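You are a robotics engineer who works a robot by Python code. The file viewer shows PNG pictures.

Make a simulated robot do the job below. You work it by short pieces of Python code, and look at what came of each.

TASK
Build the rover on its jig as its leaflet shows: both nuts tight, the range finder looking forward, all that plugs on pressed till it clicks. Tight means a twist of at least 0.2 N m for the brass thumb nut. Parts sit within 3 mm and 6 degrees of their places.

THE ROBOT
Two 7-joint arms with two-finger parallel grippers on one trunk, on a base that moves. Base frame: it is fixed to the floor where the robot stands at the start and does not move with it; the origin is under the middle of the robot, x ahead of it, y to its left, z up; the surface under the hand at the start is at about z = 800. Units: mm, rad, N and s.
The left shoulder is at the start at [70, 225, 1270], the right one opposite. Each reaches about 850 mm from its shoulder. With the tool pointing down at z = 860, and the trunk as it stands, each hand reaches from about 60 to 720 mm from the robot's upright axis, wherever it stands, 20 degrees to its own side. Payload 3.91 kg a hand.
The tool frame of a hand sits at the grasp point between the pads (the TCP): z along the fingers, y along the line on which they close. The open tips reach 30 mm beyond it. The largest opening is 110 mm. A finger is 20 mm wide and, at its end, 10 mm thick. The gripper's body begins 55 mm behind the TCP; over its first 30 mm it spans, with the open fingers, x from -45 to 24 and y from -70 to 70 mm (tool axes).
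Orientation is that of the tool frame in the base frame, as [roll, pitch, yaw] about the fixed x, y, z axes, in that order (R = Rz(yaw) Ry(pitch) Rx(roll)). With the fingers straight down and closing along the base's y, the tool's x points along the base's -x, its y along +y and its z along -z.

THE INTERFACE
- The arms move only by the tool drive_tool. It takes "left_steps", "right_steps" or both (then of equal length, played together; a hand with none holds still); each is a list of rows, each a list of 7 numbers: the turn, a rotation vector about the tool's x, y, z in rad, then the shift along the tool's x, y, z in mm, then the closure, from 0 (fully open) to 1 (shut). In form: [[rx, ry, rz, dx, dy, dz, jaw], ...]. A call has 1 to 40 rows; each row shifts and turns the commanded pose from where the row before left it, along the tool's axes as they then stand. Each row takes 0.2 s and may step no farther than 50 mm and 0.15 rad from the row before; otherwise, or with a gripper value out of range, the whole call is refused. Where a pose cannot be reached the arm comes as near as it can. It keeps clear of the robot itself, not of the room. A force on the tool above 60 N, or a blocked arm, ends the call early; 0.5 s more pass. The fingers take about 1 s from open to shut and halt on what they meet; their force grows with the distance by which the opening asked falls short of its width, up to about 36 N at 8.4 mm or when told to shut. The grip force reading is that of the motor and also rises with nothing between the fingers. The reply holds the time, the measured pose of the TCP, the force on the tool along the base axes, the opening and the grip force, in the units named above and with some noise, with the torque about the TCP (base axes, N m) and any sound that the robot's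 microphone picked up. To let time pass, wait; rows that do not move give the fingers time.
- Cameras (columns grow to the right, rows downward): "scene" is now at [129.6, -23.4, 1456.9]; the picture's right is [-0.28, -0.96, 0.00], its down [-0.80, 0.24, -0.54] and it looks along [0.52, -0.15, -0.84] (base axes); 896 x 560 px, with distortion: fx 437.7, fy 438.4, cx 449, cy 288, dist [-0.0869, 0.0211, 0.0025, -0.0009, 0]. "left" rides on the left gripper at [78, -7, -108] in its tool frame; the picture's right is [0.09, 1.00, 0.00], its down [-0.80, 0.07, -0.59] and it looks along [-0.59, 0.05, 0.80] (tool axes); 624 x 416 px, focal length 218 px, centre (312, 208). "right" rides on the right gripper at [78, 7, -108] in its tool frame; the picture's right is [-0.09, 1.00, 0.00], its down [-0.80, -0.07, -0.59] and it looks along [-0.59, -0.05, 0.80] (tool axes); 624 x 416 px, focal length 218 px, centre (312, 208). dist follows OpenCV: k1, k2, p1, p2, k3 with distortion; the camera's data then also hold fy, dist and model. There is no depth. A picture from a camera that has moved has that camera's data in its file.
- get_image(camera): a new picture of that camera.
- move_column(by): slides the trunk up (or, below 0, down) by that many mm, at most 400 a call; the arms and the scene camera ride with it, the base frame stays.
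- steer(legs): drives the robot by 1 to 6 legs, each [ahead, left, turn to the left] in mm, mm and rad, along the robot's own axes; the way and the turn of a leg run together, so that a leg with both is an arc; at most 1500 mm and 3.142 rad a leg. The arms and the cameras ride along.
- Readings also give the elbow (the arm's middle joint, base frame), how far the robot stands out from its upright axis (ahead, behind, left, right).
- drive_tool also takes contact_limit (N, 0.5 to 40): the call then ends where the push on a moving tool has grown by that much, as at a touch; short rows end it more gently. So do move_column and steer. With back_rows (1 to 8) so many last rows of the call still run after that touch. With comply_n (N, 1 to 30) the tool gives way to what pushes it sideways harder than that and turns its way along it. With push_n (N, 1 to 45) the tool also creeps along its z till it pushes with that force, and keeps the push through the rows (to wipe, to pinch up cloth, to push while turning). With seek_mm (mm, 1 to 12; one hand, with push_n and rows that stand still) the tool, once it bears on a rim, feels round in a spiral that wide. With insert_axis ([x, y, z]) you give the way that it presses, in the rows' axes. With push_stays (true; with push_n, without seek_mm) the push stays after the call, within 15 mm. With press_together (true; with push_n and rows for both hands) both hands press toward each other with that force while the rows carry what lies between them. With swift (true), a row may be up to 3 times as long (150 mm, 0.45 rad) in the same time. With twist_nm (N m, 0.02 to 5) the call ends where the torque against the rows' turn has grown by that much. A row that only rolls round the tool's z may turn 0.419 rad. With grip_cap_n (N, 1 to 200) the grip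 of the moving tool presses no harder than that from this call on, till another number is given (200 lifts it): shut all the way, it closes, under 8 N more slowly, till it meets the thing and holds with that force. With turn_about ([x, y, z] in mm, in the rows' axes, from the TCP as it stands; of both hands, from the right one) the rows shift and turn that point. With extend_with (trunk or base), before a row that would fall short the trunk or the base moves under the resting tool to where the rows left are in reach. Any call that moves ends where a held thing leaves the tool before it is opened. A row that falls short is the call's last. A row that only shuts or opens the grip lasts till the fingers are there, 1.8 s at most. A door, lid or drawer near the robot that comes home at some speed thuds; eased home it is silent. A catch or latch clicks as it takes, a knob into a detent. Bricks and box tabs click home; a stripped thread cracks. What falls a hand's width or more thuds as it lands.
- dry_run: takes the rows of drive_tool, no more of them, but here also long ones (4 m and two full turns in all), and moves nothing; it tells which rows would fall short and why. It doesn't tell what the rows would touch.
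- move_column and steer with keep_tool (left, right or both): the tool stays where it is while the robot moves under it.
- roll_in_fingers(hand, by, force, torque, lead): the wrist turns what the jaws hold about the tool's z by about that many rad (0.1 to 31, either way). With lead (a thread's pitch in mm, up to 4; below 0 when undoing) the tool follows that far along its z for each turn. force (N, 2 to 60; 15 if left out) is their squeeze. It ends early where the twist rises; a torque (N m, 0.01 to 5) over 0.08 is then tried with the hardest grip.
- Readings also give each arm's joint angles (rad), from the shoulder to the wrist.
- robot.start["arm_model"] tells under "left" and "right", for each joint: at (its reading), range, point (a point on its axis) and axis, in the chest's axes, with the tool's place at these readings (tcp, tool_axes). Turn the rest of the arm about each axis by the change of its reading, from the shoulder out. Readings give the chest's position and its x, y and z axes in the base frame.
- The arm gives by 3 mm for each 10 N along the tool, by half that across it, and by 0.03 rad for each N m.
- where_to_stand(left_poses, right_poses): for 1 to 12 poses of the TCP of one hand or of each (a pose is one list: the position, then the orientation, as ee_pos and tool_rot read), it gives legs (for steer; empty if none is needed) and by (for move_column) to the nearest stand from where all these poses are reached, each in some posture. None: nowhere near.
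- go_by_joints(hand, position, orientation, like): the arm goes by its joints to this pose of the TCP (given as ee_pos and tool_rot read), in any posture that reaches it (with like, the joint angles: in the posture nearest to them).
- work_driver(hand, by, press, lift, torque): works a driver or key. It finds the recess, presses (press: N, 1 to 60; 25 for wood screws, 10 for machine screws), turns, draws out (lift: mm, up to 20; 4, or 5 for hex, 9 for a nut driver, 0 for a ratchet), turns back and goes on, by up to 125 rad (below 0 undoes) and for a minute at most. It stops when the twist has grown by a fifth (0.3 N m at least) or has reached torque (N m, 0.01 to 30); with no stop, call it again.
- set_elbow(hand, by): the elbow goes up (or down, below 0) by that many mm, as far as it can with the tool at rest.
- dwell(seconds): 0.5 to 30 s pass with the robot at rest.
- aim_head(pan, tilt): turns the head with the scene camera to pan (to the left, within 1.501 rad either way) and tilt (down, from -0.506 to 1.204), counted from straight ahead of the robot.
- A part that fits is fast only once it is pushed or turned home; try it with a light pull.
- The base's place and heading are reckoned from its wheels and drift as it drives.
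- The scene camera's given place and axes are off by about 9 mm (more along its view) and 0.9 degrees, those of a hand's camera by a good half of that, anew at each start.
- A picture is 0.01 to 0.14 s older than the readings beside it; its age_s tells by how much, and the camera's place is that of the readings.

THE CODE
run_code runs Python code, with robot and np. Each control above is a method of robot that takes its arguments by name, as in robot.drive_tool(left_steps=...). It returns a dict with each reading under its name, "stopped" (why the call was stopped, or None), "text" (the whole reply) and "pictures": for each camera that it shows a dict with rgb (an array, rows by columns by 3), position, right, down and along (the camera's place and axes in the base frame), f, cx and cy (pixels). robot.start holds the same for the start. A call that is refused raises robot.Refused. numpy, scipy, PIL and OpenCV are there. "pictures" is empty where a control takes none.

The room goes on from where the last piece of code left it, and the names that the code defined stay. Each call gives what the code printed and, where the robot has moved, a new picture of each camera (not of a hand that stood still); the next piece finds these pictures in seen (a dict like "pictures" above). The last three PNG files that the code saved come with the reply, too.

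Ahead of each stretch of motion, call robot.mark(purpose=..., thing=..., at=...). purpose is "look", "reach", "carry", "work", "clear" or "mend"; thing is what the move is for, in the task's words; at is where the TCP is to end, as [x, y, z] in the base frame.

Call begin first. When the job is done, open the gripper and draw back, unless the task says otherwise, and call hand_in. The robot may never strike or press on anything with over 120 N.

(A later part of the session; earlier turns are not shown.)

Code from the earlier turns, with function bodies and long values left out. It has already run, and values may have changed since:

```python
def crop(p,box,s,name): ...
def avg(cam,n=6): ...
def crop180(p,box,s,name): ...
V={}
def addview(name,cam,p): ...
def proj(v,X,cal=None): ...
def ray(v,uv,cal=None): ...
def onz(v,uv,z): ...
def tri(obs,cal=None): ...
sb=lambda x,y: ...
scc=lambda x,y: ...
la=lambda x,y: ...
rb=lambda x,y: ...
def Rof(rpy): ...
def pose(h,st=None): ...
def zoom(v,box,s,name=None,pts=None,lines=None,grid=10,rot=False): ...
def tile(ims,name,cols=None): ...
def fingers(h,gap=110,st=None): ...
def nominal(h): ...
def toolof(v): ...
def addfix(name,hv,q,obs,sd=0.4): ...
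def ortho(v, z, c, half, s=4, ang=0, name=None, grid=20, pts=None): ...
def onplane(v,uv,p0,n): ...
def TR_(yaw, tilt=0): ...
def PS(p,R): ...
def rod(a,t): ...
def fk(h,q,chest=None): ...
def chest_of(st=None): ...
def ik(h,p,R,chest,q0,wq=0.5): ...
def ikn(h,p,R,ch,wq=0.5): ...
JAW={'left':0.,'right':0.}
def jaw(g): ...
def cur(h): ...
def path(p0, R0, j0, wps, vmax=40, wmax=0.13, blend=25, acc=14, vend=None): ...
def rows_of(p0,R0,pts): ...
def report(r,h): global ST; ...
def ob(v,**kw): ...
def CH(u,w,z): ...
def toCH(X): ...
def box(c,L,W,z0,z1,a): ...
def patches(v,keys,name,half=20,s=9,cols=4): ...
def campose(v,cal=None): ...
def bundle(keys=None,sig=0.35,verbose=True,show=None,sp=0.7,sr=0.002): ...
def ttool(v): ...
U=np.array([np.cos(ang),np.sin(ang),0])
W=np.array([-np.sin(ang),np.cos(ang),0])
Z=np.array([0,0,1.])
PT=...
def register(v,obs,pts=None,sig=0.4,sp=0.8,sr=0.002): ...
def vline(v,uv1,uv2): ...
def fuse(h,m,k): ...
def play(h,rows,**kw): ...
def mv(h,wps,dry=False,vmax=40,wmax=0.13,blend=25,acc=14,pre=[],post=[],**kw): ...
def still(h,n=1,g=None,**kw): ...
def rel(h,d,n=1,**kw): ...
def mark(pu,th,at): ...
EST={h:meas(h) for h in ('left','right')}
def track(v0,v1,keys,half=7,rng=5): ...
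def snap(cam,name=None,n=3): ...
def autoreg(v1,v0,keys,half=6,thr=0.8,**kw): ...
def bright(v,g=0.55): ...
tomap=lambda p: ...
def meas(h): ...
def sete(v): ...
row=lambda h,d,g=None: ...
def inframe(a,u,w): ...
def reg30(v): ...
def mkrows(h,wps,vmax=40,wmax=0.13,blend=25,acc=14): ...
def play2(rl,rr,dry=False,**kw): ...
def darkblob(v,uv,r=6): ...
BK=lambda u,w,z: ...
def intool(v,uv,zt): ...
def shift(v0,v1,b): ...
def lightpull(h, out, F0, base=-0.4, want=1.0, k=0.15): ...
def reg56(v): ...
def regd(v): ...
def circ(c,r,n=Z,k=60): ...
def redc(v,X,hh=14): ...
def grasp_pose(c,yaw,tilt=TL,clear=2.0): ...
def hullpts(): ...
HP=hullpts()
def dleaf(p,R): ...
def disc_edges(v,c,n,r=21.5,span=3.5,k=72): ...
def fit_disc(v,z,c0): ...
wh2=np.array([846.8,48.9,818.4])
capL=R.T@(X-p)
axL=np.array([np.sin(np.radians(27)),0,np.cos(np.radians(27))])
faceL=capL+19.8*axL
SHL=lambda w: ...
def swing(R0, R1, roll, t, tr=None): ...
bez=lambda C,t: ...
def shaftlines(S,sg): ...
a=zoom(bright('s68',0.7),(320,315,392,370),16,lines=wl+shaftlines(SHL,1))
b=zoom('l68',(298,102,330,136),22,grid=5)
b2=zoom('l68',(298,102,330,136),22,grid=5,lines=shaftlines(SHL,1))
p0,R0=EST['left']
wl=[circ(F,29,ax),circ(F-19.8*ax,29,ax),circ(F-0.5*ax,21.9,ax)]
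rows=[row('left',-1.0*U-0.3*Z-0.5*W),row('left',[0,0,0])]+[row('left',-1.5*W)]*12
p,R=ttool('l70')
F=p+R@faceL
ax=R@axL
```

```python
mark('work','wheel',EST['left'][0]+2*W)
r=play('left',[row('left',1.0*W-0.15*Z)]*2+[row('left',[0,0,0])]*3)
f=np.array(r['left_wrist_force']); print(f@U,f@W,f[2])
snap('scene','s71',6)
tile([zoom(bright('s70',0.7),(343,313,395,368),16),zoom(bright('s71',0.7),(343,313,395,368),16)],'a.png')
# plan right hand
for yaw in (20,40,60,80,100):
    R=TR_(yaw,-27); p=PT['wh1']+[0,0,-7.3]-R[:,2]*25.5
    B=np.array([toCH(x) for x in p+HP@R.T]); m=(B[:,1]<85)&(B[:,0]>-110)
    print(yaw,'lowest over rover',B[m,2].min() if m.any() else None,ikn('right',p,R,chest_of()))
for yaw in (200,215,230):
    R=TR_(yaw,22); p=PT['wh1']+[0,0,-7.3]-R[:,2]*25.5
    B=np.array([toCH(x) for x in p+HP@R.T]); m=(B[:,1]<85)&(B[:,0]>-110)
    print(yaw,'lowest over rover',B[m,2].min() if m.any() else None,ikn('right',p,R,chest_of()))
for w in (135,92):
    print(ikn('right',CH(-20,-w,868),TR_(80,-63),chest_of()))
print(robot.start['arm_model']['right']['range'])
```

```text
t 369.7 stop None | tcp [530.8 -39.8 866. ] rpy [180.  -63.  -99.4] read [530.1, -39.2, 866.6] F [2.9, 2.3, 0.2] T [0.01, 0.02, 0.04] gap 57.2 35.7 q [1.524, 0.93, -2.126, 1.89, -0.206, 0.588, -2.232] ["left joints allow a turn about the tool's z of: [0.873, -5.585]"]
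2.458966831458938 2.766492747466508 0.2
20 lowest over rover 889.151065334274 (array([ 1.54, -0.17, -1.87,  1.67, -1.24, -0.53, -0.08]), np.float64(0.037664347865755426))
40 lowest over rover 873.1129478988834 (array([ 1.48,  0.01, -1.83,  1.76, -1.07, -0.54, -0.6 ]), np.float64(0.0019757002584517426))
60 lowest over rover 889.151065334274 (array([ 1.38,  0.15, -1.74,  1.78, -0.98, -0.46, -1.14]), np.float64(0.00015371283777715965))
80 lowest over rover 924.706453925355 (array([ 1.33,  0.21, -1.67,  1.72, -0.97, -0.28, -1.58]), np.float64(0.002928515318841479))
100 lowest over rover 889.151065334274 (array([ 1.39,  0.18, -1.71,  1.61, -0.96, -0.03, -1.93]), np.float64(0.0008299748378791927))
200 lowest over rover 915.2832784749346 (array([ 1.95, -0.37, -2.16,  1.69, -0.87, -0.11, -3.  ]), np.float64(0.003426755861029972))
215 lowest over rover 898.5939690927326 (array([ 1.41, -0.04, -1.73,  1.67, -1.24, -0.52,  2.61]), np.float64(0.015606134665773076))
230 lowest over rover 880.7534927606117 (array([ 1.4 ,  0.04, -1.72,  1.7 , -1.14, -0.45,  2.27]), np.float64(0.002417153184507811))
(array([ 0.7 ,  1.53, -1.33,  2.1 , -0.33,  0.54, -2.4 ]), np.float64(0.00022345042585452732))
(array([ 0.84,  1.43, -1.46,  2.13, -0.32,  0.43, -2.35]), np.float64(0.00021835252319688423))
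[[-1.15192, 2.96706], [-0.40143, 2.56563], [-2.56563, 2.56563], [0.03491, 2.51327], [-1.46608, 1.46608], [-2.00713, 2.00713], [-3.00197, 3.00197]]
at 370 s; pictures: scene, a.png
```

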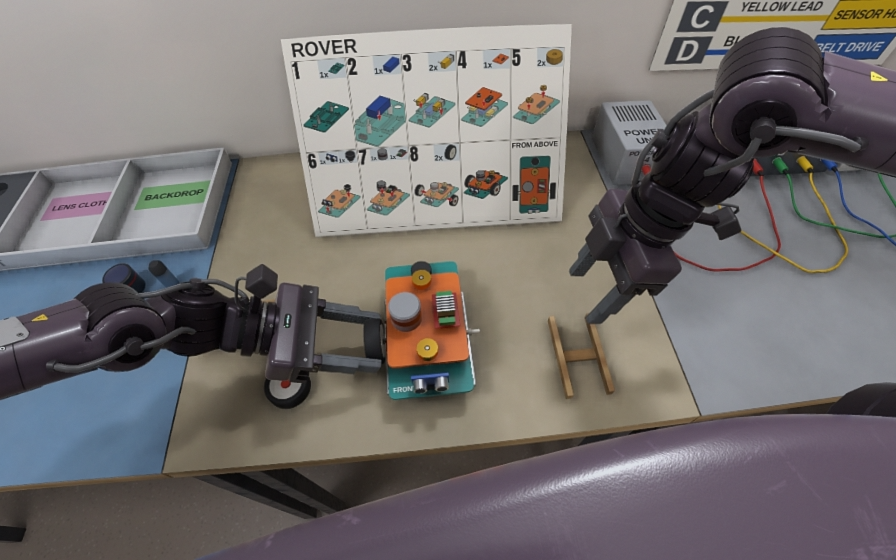

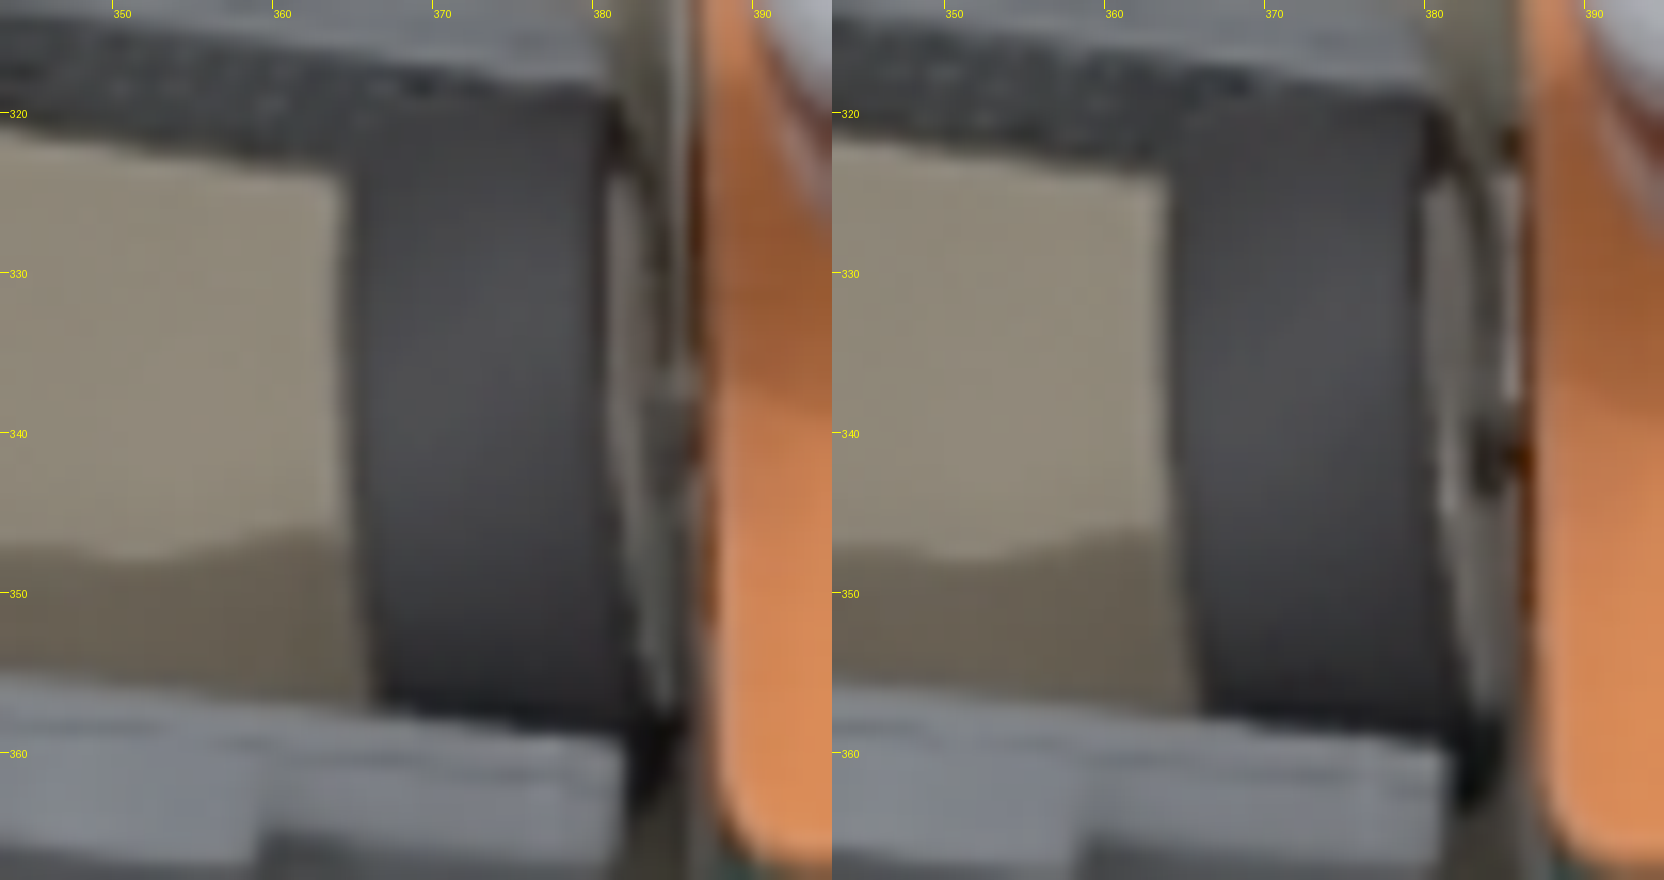

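```python
r=play('left',[row('left',0.8*W+0.15*U)]*2+[row('left',[0,0,0])]*3)
f=np.array(r['left_wrist_force']); print(f@U,f@W,f[2])
snap('scene','s72',6); snap('left','l72',3)
tile([zoom(bright('s70',0.7),(343,313,395,368),16),zoom(bright('s72',0.7),(343,313,395,368),16)],'a.png')
tile([zoom(k,(240,100,380,170),6) for k in ('l70','l72')],'b.png')
```

```text
t 370.8 stop None | tcp [529.2 -39.  865. ] rpy [179.5 -63.  -99.2] read [528.9, -38.6, 865.5] F [0.1, -0.1, -1.3] T [0.09, 0.02, 0.03] gap 57.2 36.1 q [1.525, 0.93, -2.126, 1.888, -0.209, 0.593, -2.232] ["left joints allow a turn about the tool's z of: [0.873, -5.585]"]
0.11577476193942488 -0.08121702098617936 -1.3
at 371 s; pictures: scene, a.png, b.png
```

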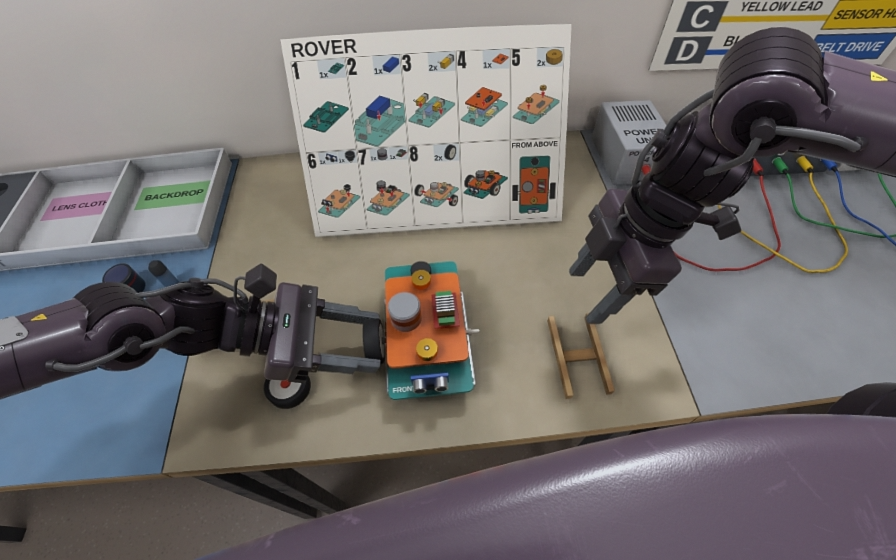

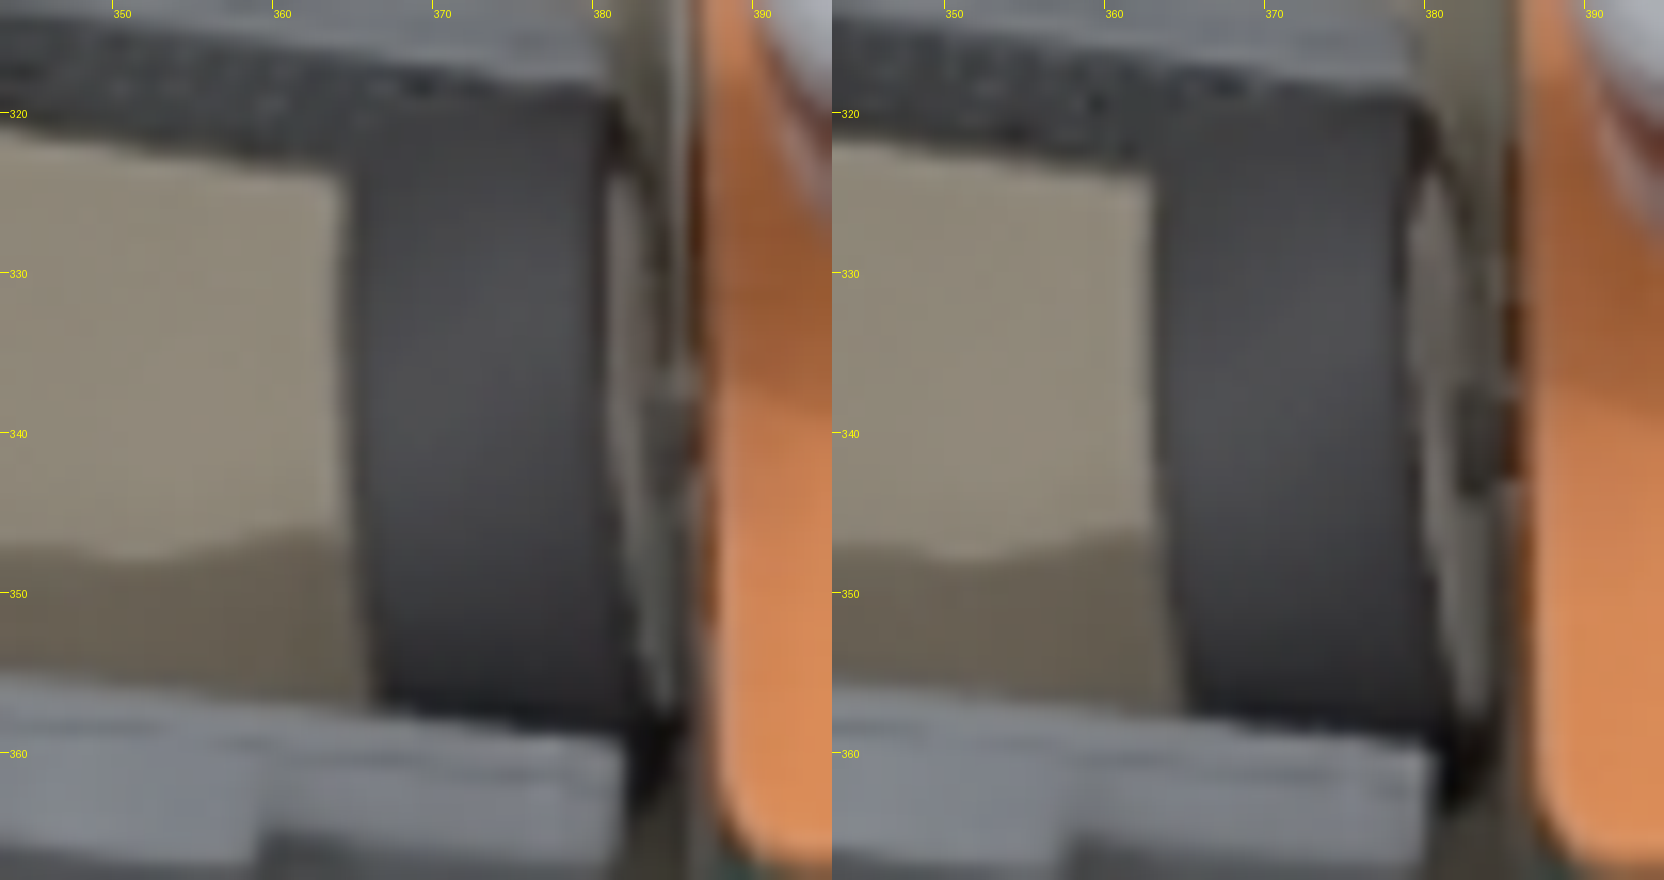

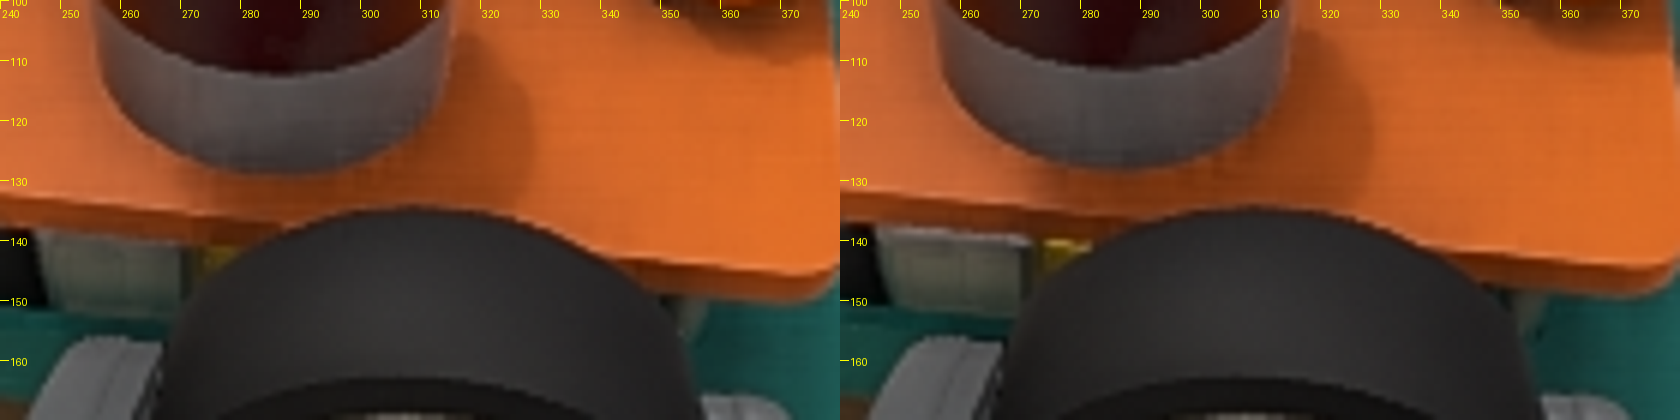

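```python
r=play('left',[row('left',0.9*W)]+[row('left',[0,0,0])]*3)
f=np.array(r['left_wrist_force']); print(f@U,f@W,f[2])
snap('scene','s73',6); snap('left','l73',3)
tile([zoom(bright('s72',0.7),(343,313,395,368),16),zoom(bright('s73',0.7),(343,313,395,368),16)],'a.png')
tile([zoom(k,(240,100,380,170),6) for k in ('l72','l73')],'b.png')
```

```text
t 371.7 stop None | tcp [529.4 -38.7 865.1] rpy [179.5 -63.  -99.2] read [529.0, -38.3, 865.5] F [-0.1, -0.9, -0.8] T [0.03, 0.0, -0.01] gap 57.2 35.9 q [1.525, 0.932, -2.126, 1.888, -0.209, 0.595, -2.232] ["left joints allow a turn about the tool's z of: [0.873, -5.585]"]
0.05701394282680267 -0.9037418936418418 -0.8
at 372 s; pictures: scene, a.png, b.png
```

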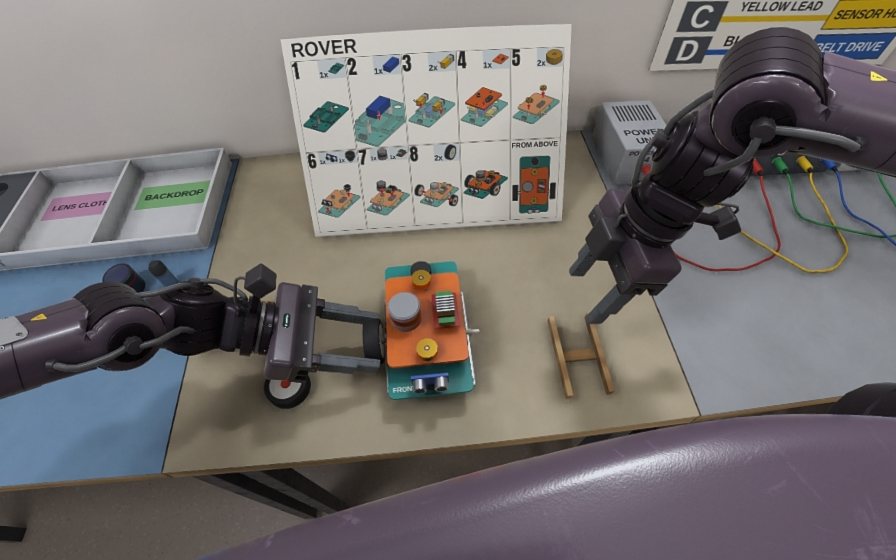

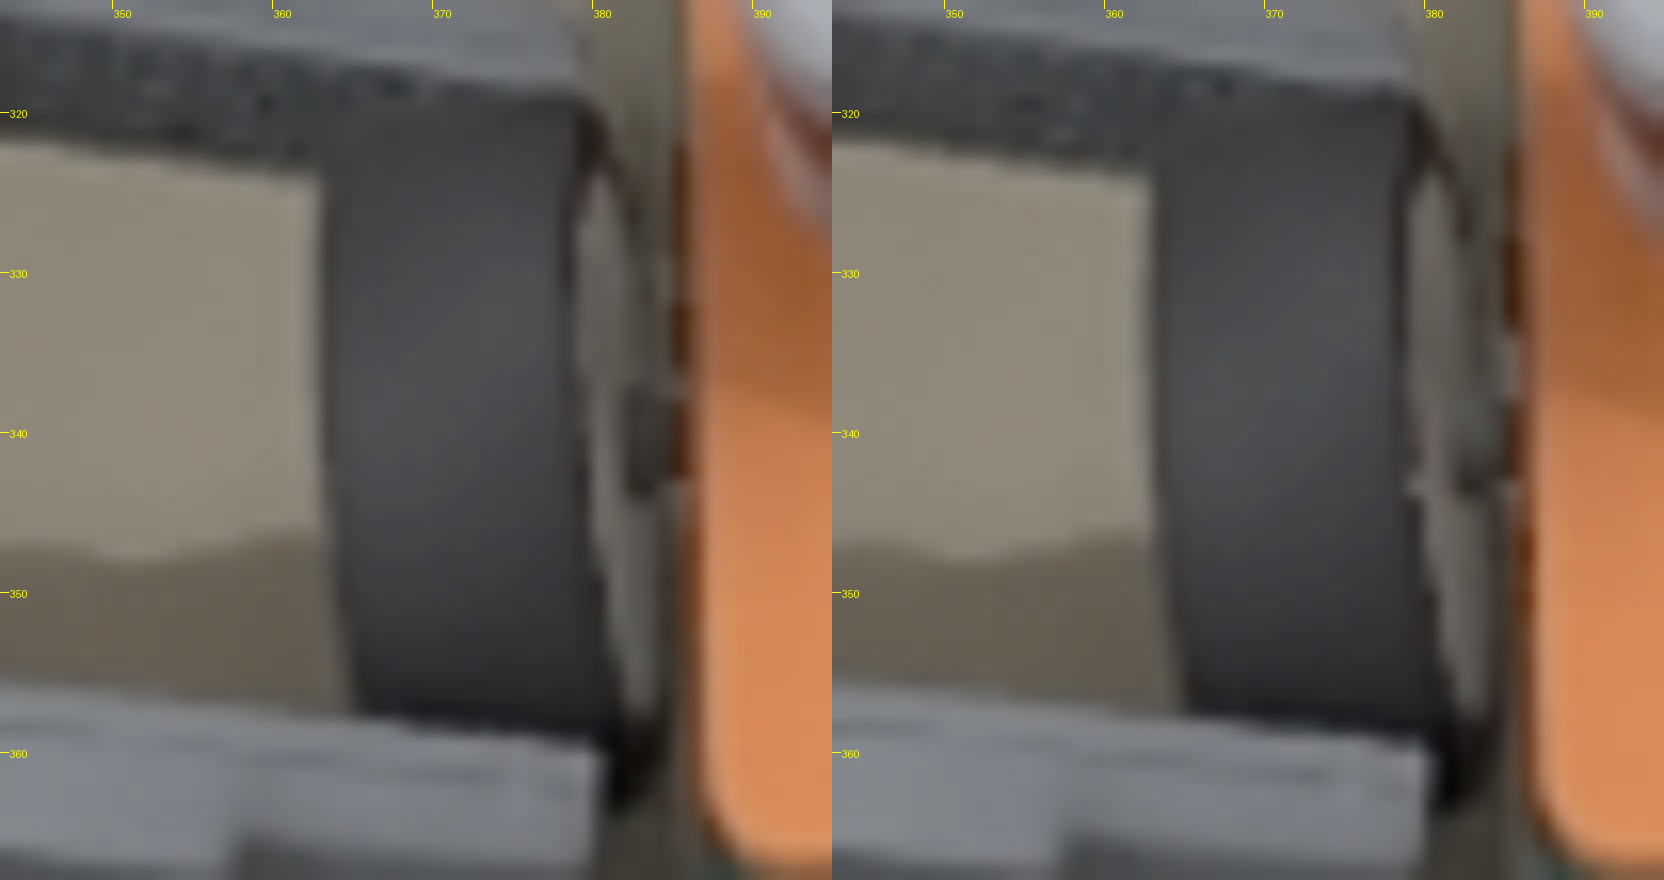

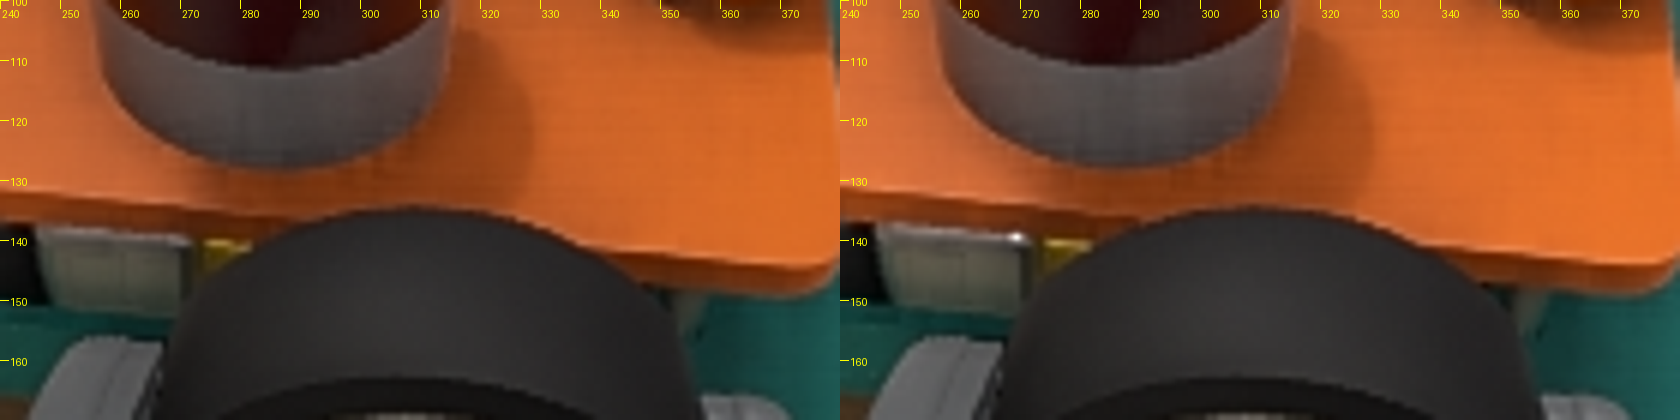

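```python
EST['left']=meas('left'); park=CH(-30,400,960)
mark('clear','wheel',park)
play('left',[row('left',-0.5*W,70),row('left',[0,0,0],70),row('left',[0,0,0],70)])
p0,R0=EST['left']
wps=[(p0+45*W+12*Z,R0,70),(park,TR_(265,-35),70)]
if mv('left',wps,dry=True): mv('left',wps)
wh1=np.array([519.5,65.2,818.4]); pg,Rg=grasp_pose(wh1,232,27,2.0)
EST['right']=meas('right')
wpr=[(CH(-60,-100,985),TR_(252,17),66),(CH(-65,110,985),TR_(236,24),74),(pg-Rg[:,2]*30+40*Z,Rg,76),(pg-Rg[:,2]*14+14*Z,Rg,76)]
ROV=np.array([CH(u,w,z) for (u0,u1,w0,w1,z) in ((-102,102,-51,51,843),(-67,67,-51,51,870),(-66,66,-15,15,885),(-25,25,-44,44,902),(-92,-78,-24,24,880),(-50,10,56,79,886)) for u in np.linspace(u0,u1,15) for w in np.linspace(w0,w1,9)])
from scipy.spatial import cKDTree
RT=cKDTree(ROV); drov=lambda p,R,H=HP:RT.query(p+H@R.T)[0].min()
print([round(drov(p,R)) for p,R,j in path(*EST['right'],JAW['right'],wpr+[(pg,Rg,76)],blend=40)])
mv('right',wpr+[(pg,Rg,76)],dry=True,blend=40)
```

```text
t 372.9 stop None | tcp [530.3 -39.9 865.7] rpy [-179.9  -62.9  -99.7] read [529.0, -38.5, 865.3] F [-0.1, -0.6, -0.5] T [0.02, 0.01, 0.03] gap 70.2 0.1 q [1.524, 0.93, -2.126, 1.887, -0.209, 0.592, -2.236] ["left joints allow a turn about the tool's z of: [0.873, -5.585]"]
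11 every row is in reach
t 375.7 stop None | tcp [574.5 271.3 960.7] rpy [-179.7  -35.   -95.1] read [574.7, 272.2, 960.7] F [-0.5, 0.9, 0.1] T [-0.03, 0.03, 0.01] gap 70.2 0.0 q [2.093, 1.288, -2.175, 1.597, -1.325, 0.737, -2.902] ["left joints allow a turn about the tool's z of: [0.175, -5.934]"]
[137, 123, 97, 76, 62, 52, 50, 50, 50, 58, 51, 52, 54, 28, 15, 6]
16 every row is in reach
at 376 s; pictures: scene, left
```

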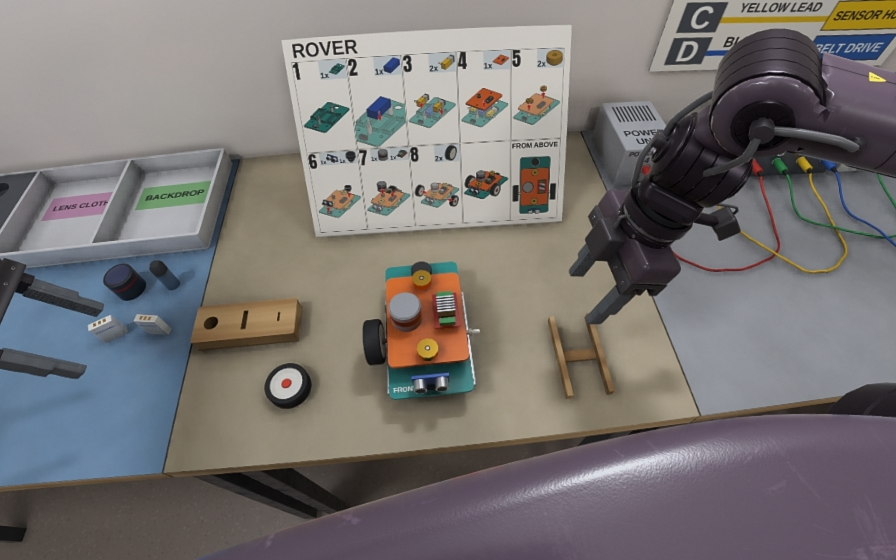

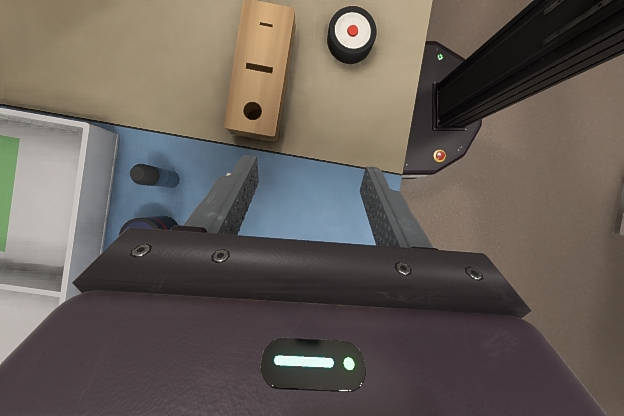

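```python
for tl in (22,25,27):
    for yaw in (215,220,225,232):
        p,R=grasp_pose(wh1,yaw,tl); d,i=RT.query(p+HP@R.T); j=d.argmin()
        print(tl,yaw,round(d[j]),HP[j],toCH(ROV[i[j]]).round(),ikn('right',p,R,chest_of())[0])
```

```text
22 215 13 [ 40. -75. -85.] [-50.  79. 886.] [ 1.39 -0.03 -1.72  1.66 -1.24 -0.52  2.59]
22 220 13 [ 40. -75. -85.] [-46.  79. 886.] [ 1.41 -0.01 -1.74  1.68 -1.19 -0.5   2.49]
22 225 14 [ 40. -75. -85.] [-33.  79. 886.] [ 1.39  0.02 -1.72  1.69 -1.17 -0.48  2.37]
22 232 15 [ 40. -75. -85.] [-20.  79. 886.] [ 1.38  0.06 -1.71  1.7  -1.13 -0.45  2.21]
25 215 11 [ 40. -75. -85.] [-50.  79. 886.] [ 0.21 -0.05 -0.9   1.81 -0.43 -1.56  0.75]
25 220 8 [ 40. -75. -85.] [-46.  79. 886.] [ 1.33  0.03 -1.68  1.71 -1.2  -0.61  2.44]
25 225 9 [ 40. -75. -85.] [-37.  79. 886.] [ 1.28  0.07 -1.64  1.72 -1.19 -0.61  2.29]
25 232 9 [ 40. -75. -85.] [-24.  79. 886.] [ 1.26  0.11 -1.62  1.73 -1.15 -0.58  2.12]
27 215 10 [ 40. -75. -85.] [-50.  79. 886.] [ 0.24 -0.03 -0.89  1.81 -0.64 -1.52  0.96]
27 220 6 [ 40. -75. -85.] [-50.  79. 886.] [ 1.07  0.08 -1.46  1.71 -1.31 -0.83  2.28]
27 225 6 [ 40. -75. -85.] [-37.  79. 886.] [ 1.16  0.11 -1.54  1.74 -1.22 -0.73  2.21]
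27 232 6 [ 40. -75. -85.] [-24.  79. 886.] [ 1.26  0.14 -1.63  1.76 -1.1  -0.6   2.1 ]
at 376 s; pictures: none, as the robot has not moved
```

```python
TLR=22; pg,Rg=grasp_pose(wh1,232,TLR,2.0)
wpr=[(CH(-60,-100,985),TR_(252,17),66),(CH(-65,120,985),TR_(236,21),74),(pg-Rg[:,2]*25+45*Z,Rg,76),(pg-Rg[:,2]*12+16*Z,Rg,76)]
print([round(drov(p,R)) for p,R,j in path(*EST['right'],JAW['right'],wpr+[(pg,Rg,76)],blend=40)])
print(ikn('right',CH(-20,-135,866),TR_(80,-68),chest_of()))
mark('reach','wheel',pg)
if mv('right',wpr+[(pg,Rg,76)],dry=True,blend=40):
    mv('right',wpr,blend=40)
    snap('right','r74'); c=redc('r74',wh1,16); X=onz('r74',c[0],818.4); print(c,X,ttool('r74')[0],pg,fit_disc('r74',818,X))
    uv=c[0]; zoom(bright('r74'),(uv[0]-90,uv[1]-60,uv[0]+90,uv[1]+60),7,'a.png',lines=[circ(X,29),circ(X-19.8*Z,29)])
```

```text
[137, 122, 96, 75, 61, 51, 50, 50, 50, 61, 56, 56, 62, 37, 23, 15]
(array([ 0.72,  1.51, -1.41,  2.05, -0.24,  0.63, -2.41]), np.float64(0.00022566860782168447))
16 every row is in reach
t 379.6 stop None | tcp [510.1  54.7 860.7] rpy [ 180.    22.  -127.6] read [507.8, 53.2, 860.2] F [-0.1, 0.0, -0.2] T [0.02, 0.01, 0.01] gap 75.5 0.1 q [1.74, -0.01, -1.937, 1.817, -0.934, -0.229, 2.459] ["right joints allow a turn about the tool's z of: [0.873, -2.443]"]
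(array([319.53, 172.47]), np.float64(133.77385892116183)) [519.88  67.47 818.4 ] [510.79  53.41 861.25] [513.73  57.82 834.29] (array([520.15,  67.56,  21.  ,  21.73]), 72, np.float64(0.12869630524416606))
at 380 s; pictures: scene, right, a.png
```

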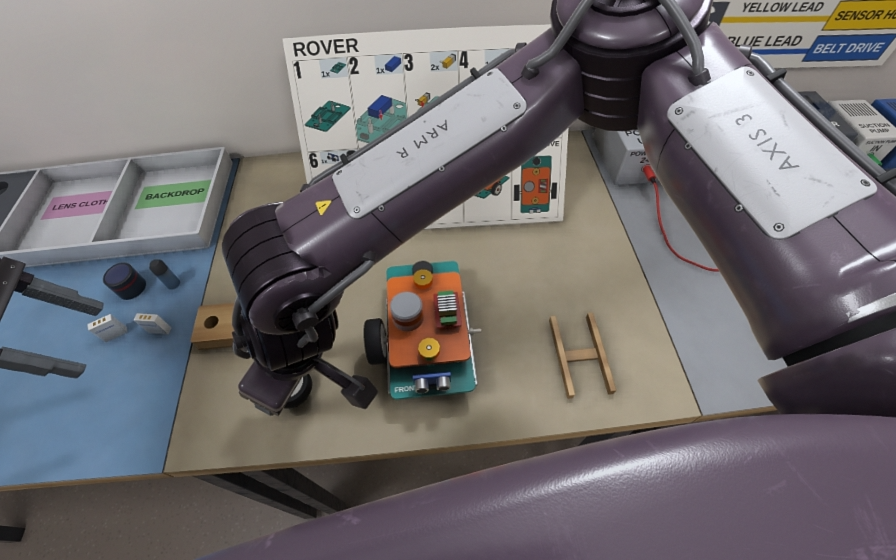

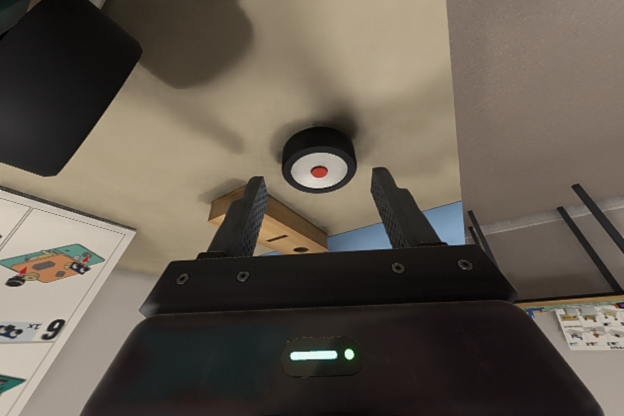

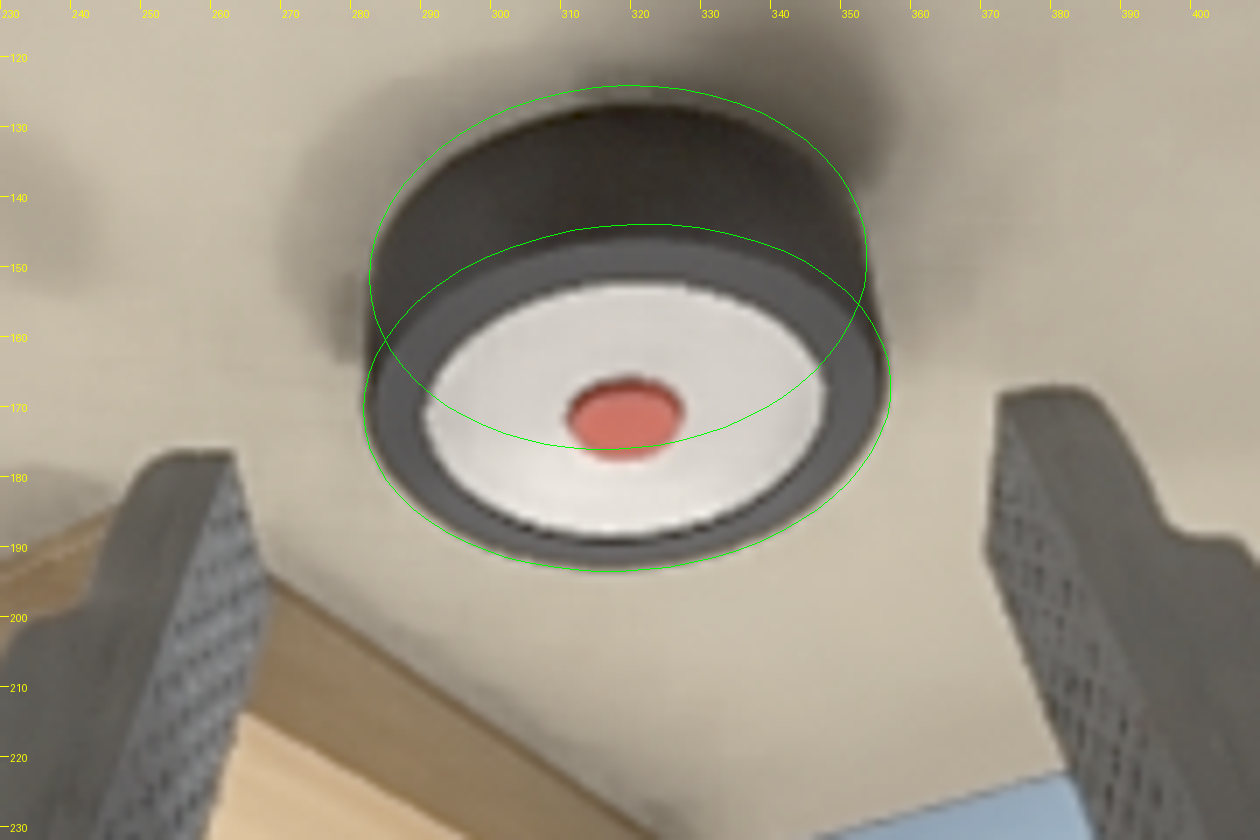

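```python
wh1=np.array([520.0,67.5,818.4]); pg,Rg=grasp_pose(wh1,232,TLR,1.8)
mark('reach','wheel',pg)
r=mv('right',[(pg,Rg,68)],vmax=12,contact_limit=6)
v='r75'; snap('right',v); c=redc(v,wh1,16); X=onz(v,c[0],818.4); p,R=ttool(v); print(X,p,pg,R.T@(X-7.3*Z-p),fit_disc(v,818,X))
uv=c[0]; zoom(bright(v),(uv[0]-90,uv[1]-70,uv[0]+90,uv[1]+50),7,'a.png',lines=[circ(X-10*Z,29),[X,X-19.8*Z]])
```

```text
t 381.3 stop None | tcp [513.1  61.3 833.6] rpy [ 180.    21.7 -127.7] read [512.5, 62.4, 831.7] F [0.2, 0.6, -0.5] T [0.01, -0.02, 0.0] gap 67.4 0.0 q [1.677, -0.049, -1.981, 1.744, -0.894, -0.255, 2.414] ["right joints allow a turn about the tool's z of: [1.047, -1.92]"]
[519.67  67.59 818.4 ] [514.3   60.   833.77] [514.28  60.18 834.09] [-0.22  0.41 24.49] (array([519.97,  67.55,  20.93,  21.83]), 72, np.float64(0.15808313629879378))
at 381 s; pictures: scene, right, a.png
```

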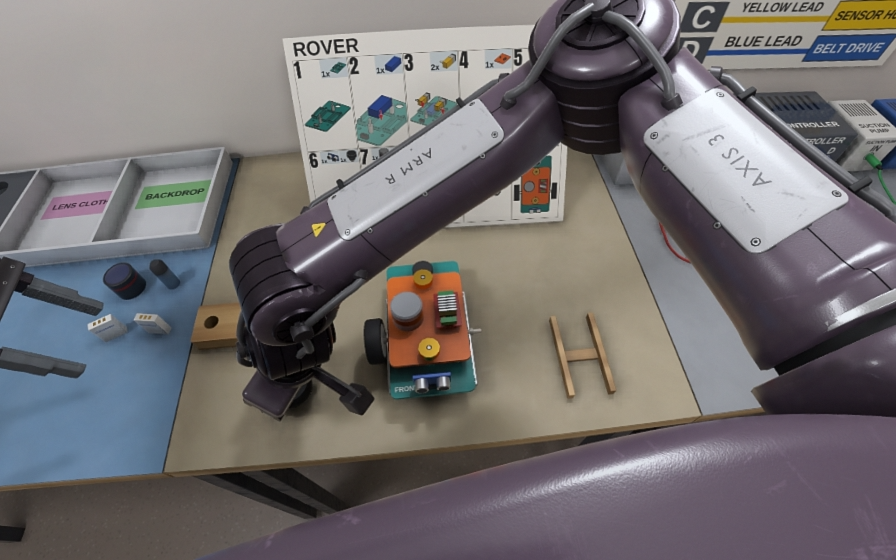

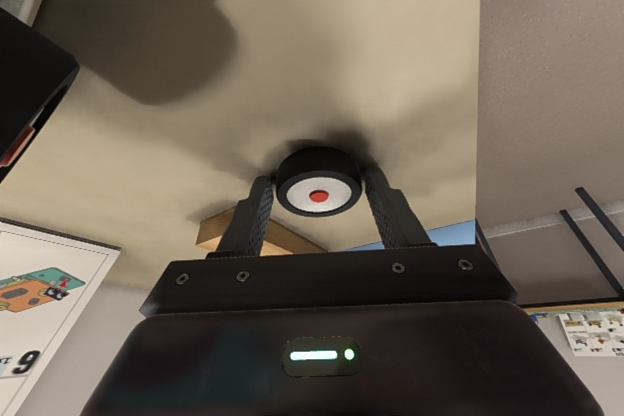

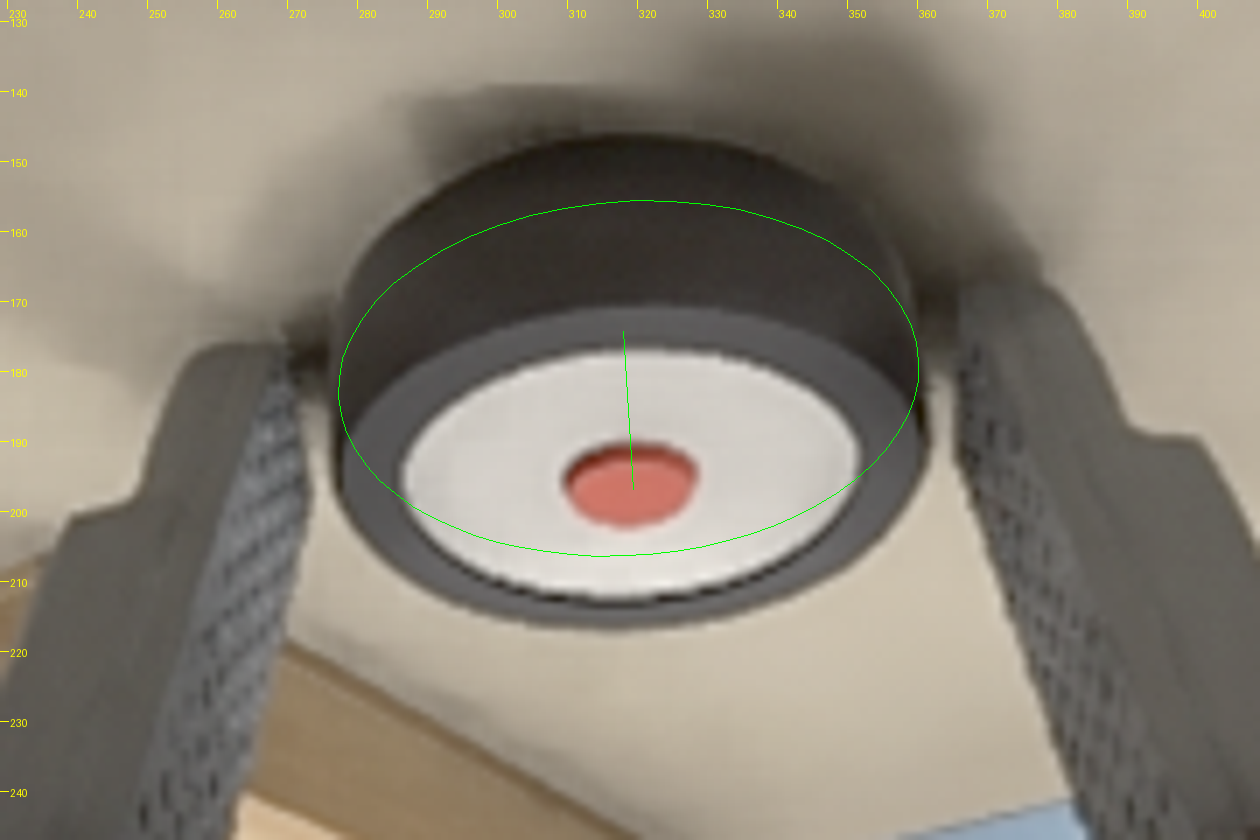

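```python
r=still('right',3,0)
v='r76'; snap('right',v,5); c=redc(v,wh1,16); X=onz(v,c[0],818.4); p,R=ttool(v); fd=fit_disc(v,818,X); print(X,p,fd)
cp=campose(V[v],None)[1]; k=21.72/fd[0][3]; X=(X+np.r_[fd[0][:2],818.0])/2; X=cp+k*(X-cp)
capR=R.T@(X-p); axR=R.T@(-Z); print(k,capR,axR,np.degrees(np.arctan2(axR[0],axR[2])))
a_=np.radians(21.85); axR=np.array([np.sin(a_),0,np.cos(a_)]); faceR=capR+19.6*axR
RmR=TR_(80.05,-68.15); print(RmR@axR,W)
SHR=lambda w:CH(-20.0,w,855.3)
p0,R0=EST['right']; pre=SHR(-101)-RmR@faceR
p1=p0+70*Z-10*R0[:,2]
ctrl=np.array([p1,CH(-70,170,1030),CH(-40,-165,1040),pre+25*Z-8*W])
wps=[(p1,R0,0)]+[(bez(ctrl,t),swing(R0,RmR,-180,t**1.5,t),0) for t in np.linspace(0.1,1,10)]+[(pre,RmR,0)]
WP=np.vstack([circ(faceR,29.5,axR,24),circ(capR,29.5,axR,24)]); HW=np.vstack([HP,WP])
P=path(p0,R0,1,wps,40,0.14,12)
print([round(drov(p,R,HW)) for p,R,j in P]); print([round(dleaf(p,R)) for p,R,j in P]); print([round((p+HW@R.T)[:,2].min()) for p,R,j in P])
print([toCH(p+R@[78,0,-108]).round() for p,R,j in P[::4]])
mv('right',wps+[(pre+45*W,RmR,0)],dry=True,wmax=0.14,blend=12)
```

```text
t 382.3 stop None | tcp [513.2  60.2 833.5] rpy [ 180.    21.9 -128.1] read [512.8, 60.8, 833.6] F [-0.7, -0.3, 2.5] T [-0.01, 0.1, 0.0] gap 58.0 35.9 q [1.677, -0.044, -1.979, 1.749, -0.895, -0.264, 2.423] ["right joints allow a turn about the tool's z of: [1.047, -1.92]"]
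[520.01  66.83 818.4 ] [514.38  59.41 833.87] (array([520.24,  66.77,  20.8 ,  21.82]), 72, np.float64(0.13808788139358355))
0.9955961111110736 [-2.48  0.05 17.48] [ 0.37 -0.    0.93] 21.86661786446186
[0.17 0.98 0.  ] [0.17 0.98 0.  ]
[24, 42, 69, 77, 75, 71, 67, 65, 62, 62, 63, 61, 60, 57, 52, 46, 41, 40, 42, 42, 43, 44, 49, 53, 57, 60, 58, 57, 57, 53, 50]
[213, 217, 227, 235, 242, 248, 253, 260, 265, 271, 277, 283, 290, 290, 288, 281, 275, 270, 262, 253, 244, 235, 227, 220, 213, 206, 194, 179, 166, 157, 154]
[809, 832, 870, 888, 900, 909, 917, 925, 930, 935, 938, 941, 943, 943, 943, 943, 940, 937, 933, 928, 924, 918, 912, 906, 899, 891, 879, 866, 853, 835, 826]
[array([-108.,   86.,  915.]), array([ -94.,   65., 1007.]), array([ -52.,   12., 1046.]), array([ -12.,  -46., 1072.]), array([  12., -101., 1085.]), array([  17., -150., 1085.]), array([   3., -189., 1060.]), array([ -19., -214., 1005.])]
33 every row is in reach
at 382 s; pictures: scene, right
```

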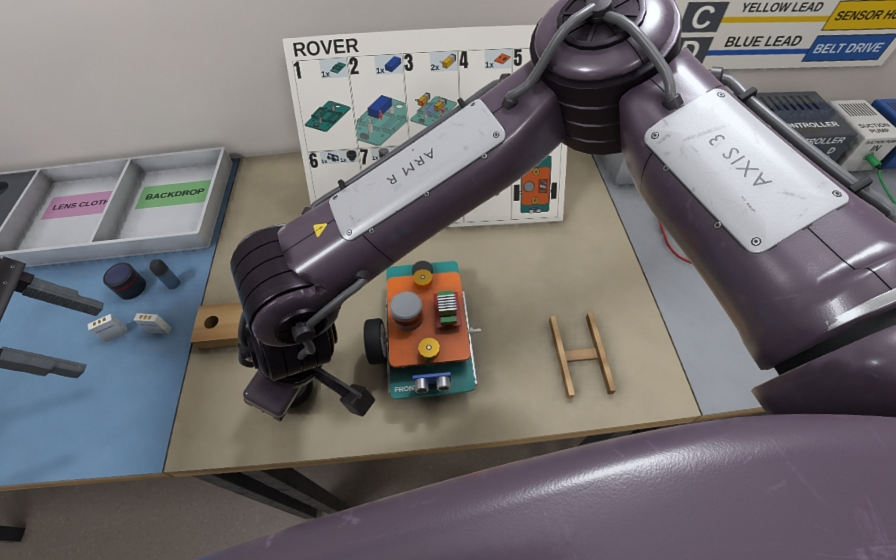

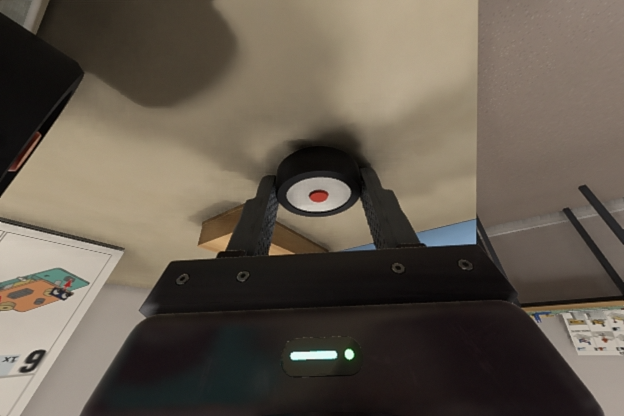

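```python
mark('carry','wheel',SHR(-58)-RmR@faceR)
r=mv('right',wps,wmax=0.14,blend=12); print(r['right_elbow'])
snap('right','r77',6); snap('scene','s77',8)
v='r77'; p,R=ttool(v); F=p+R@faceR; ax=R@axR; print('face',toCH(F),'axis',ax@U,ax@W,ax[2], redc(v,p+R@capR,16)[0],redc('r76',wh1,16)[0])
SHR2=lambda w:SHR(w-1.2)
wl=[circ(F,29,ax),circ(F-19.8*ax,29,ax),circ(F-0.5*ax,21.9,ax)]
uv=proj('s77',SHR(-90)); zoom(bright('s77',0.7),(uv[0]-36,uv[1]-28,uv[0]+36,uv[1]+28),16,'a.png',lines=wl+shaftlines(SHR2,-1))
uv=proj(v,SHR(-62)); bx=(uv[0]-16,uv[1]-18,uv[0]+16,uv[1]+16)
tile([zoom(v,bx,22,grid=5),zoom(v,bx,22,grid=5,lines=shaftlines(SHR2,-1))],'b.png')
DK=[[CH(-66.5,49.3,869.4),CH(65.7,49.3,869.4),CH(65.7,-50.7,869.4),CH(-66.5,-50.7,869.4),CH(-66.5,49.3,869.4)]]
zoom(v,(210,0,450,150),7,'c.png',pts=[PT['studF'],PT['studB']],lines=DK)
```

```text
t 389.7 stop None | tcp [ 491.8 -261.6  862.2] rpy [-179.8  -68.1   80. ] read [491.2, -262.7, 863.1] F [-0.8, -0.4, 0.2] T [0.0, -0.01, -0.02] gap 58.0 35.2 q [-0.37, 0.993, 0.072, 2.007, -1.016, 0.469, -2.73] ["right joints allow a turn about the tool's z of: [5.76, -0.349]"]
[163.8, -562.6, 1015.5]
face [ -20.27 -101.42  854.94] axis 0.00041811413868116933 0.9999995557276098 -0.0008448225557062219 [318.87 195.93] [319.07 196.78]
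at 390 s; pictures: scene, right, a.png, b.png, c.png
```

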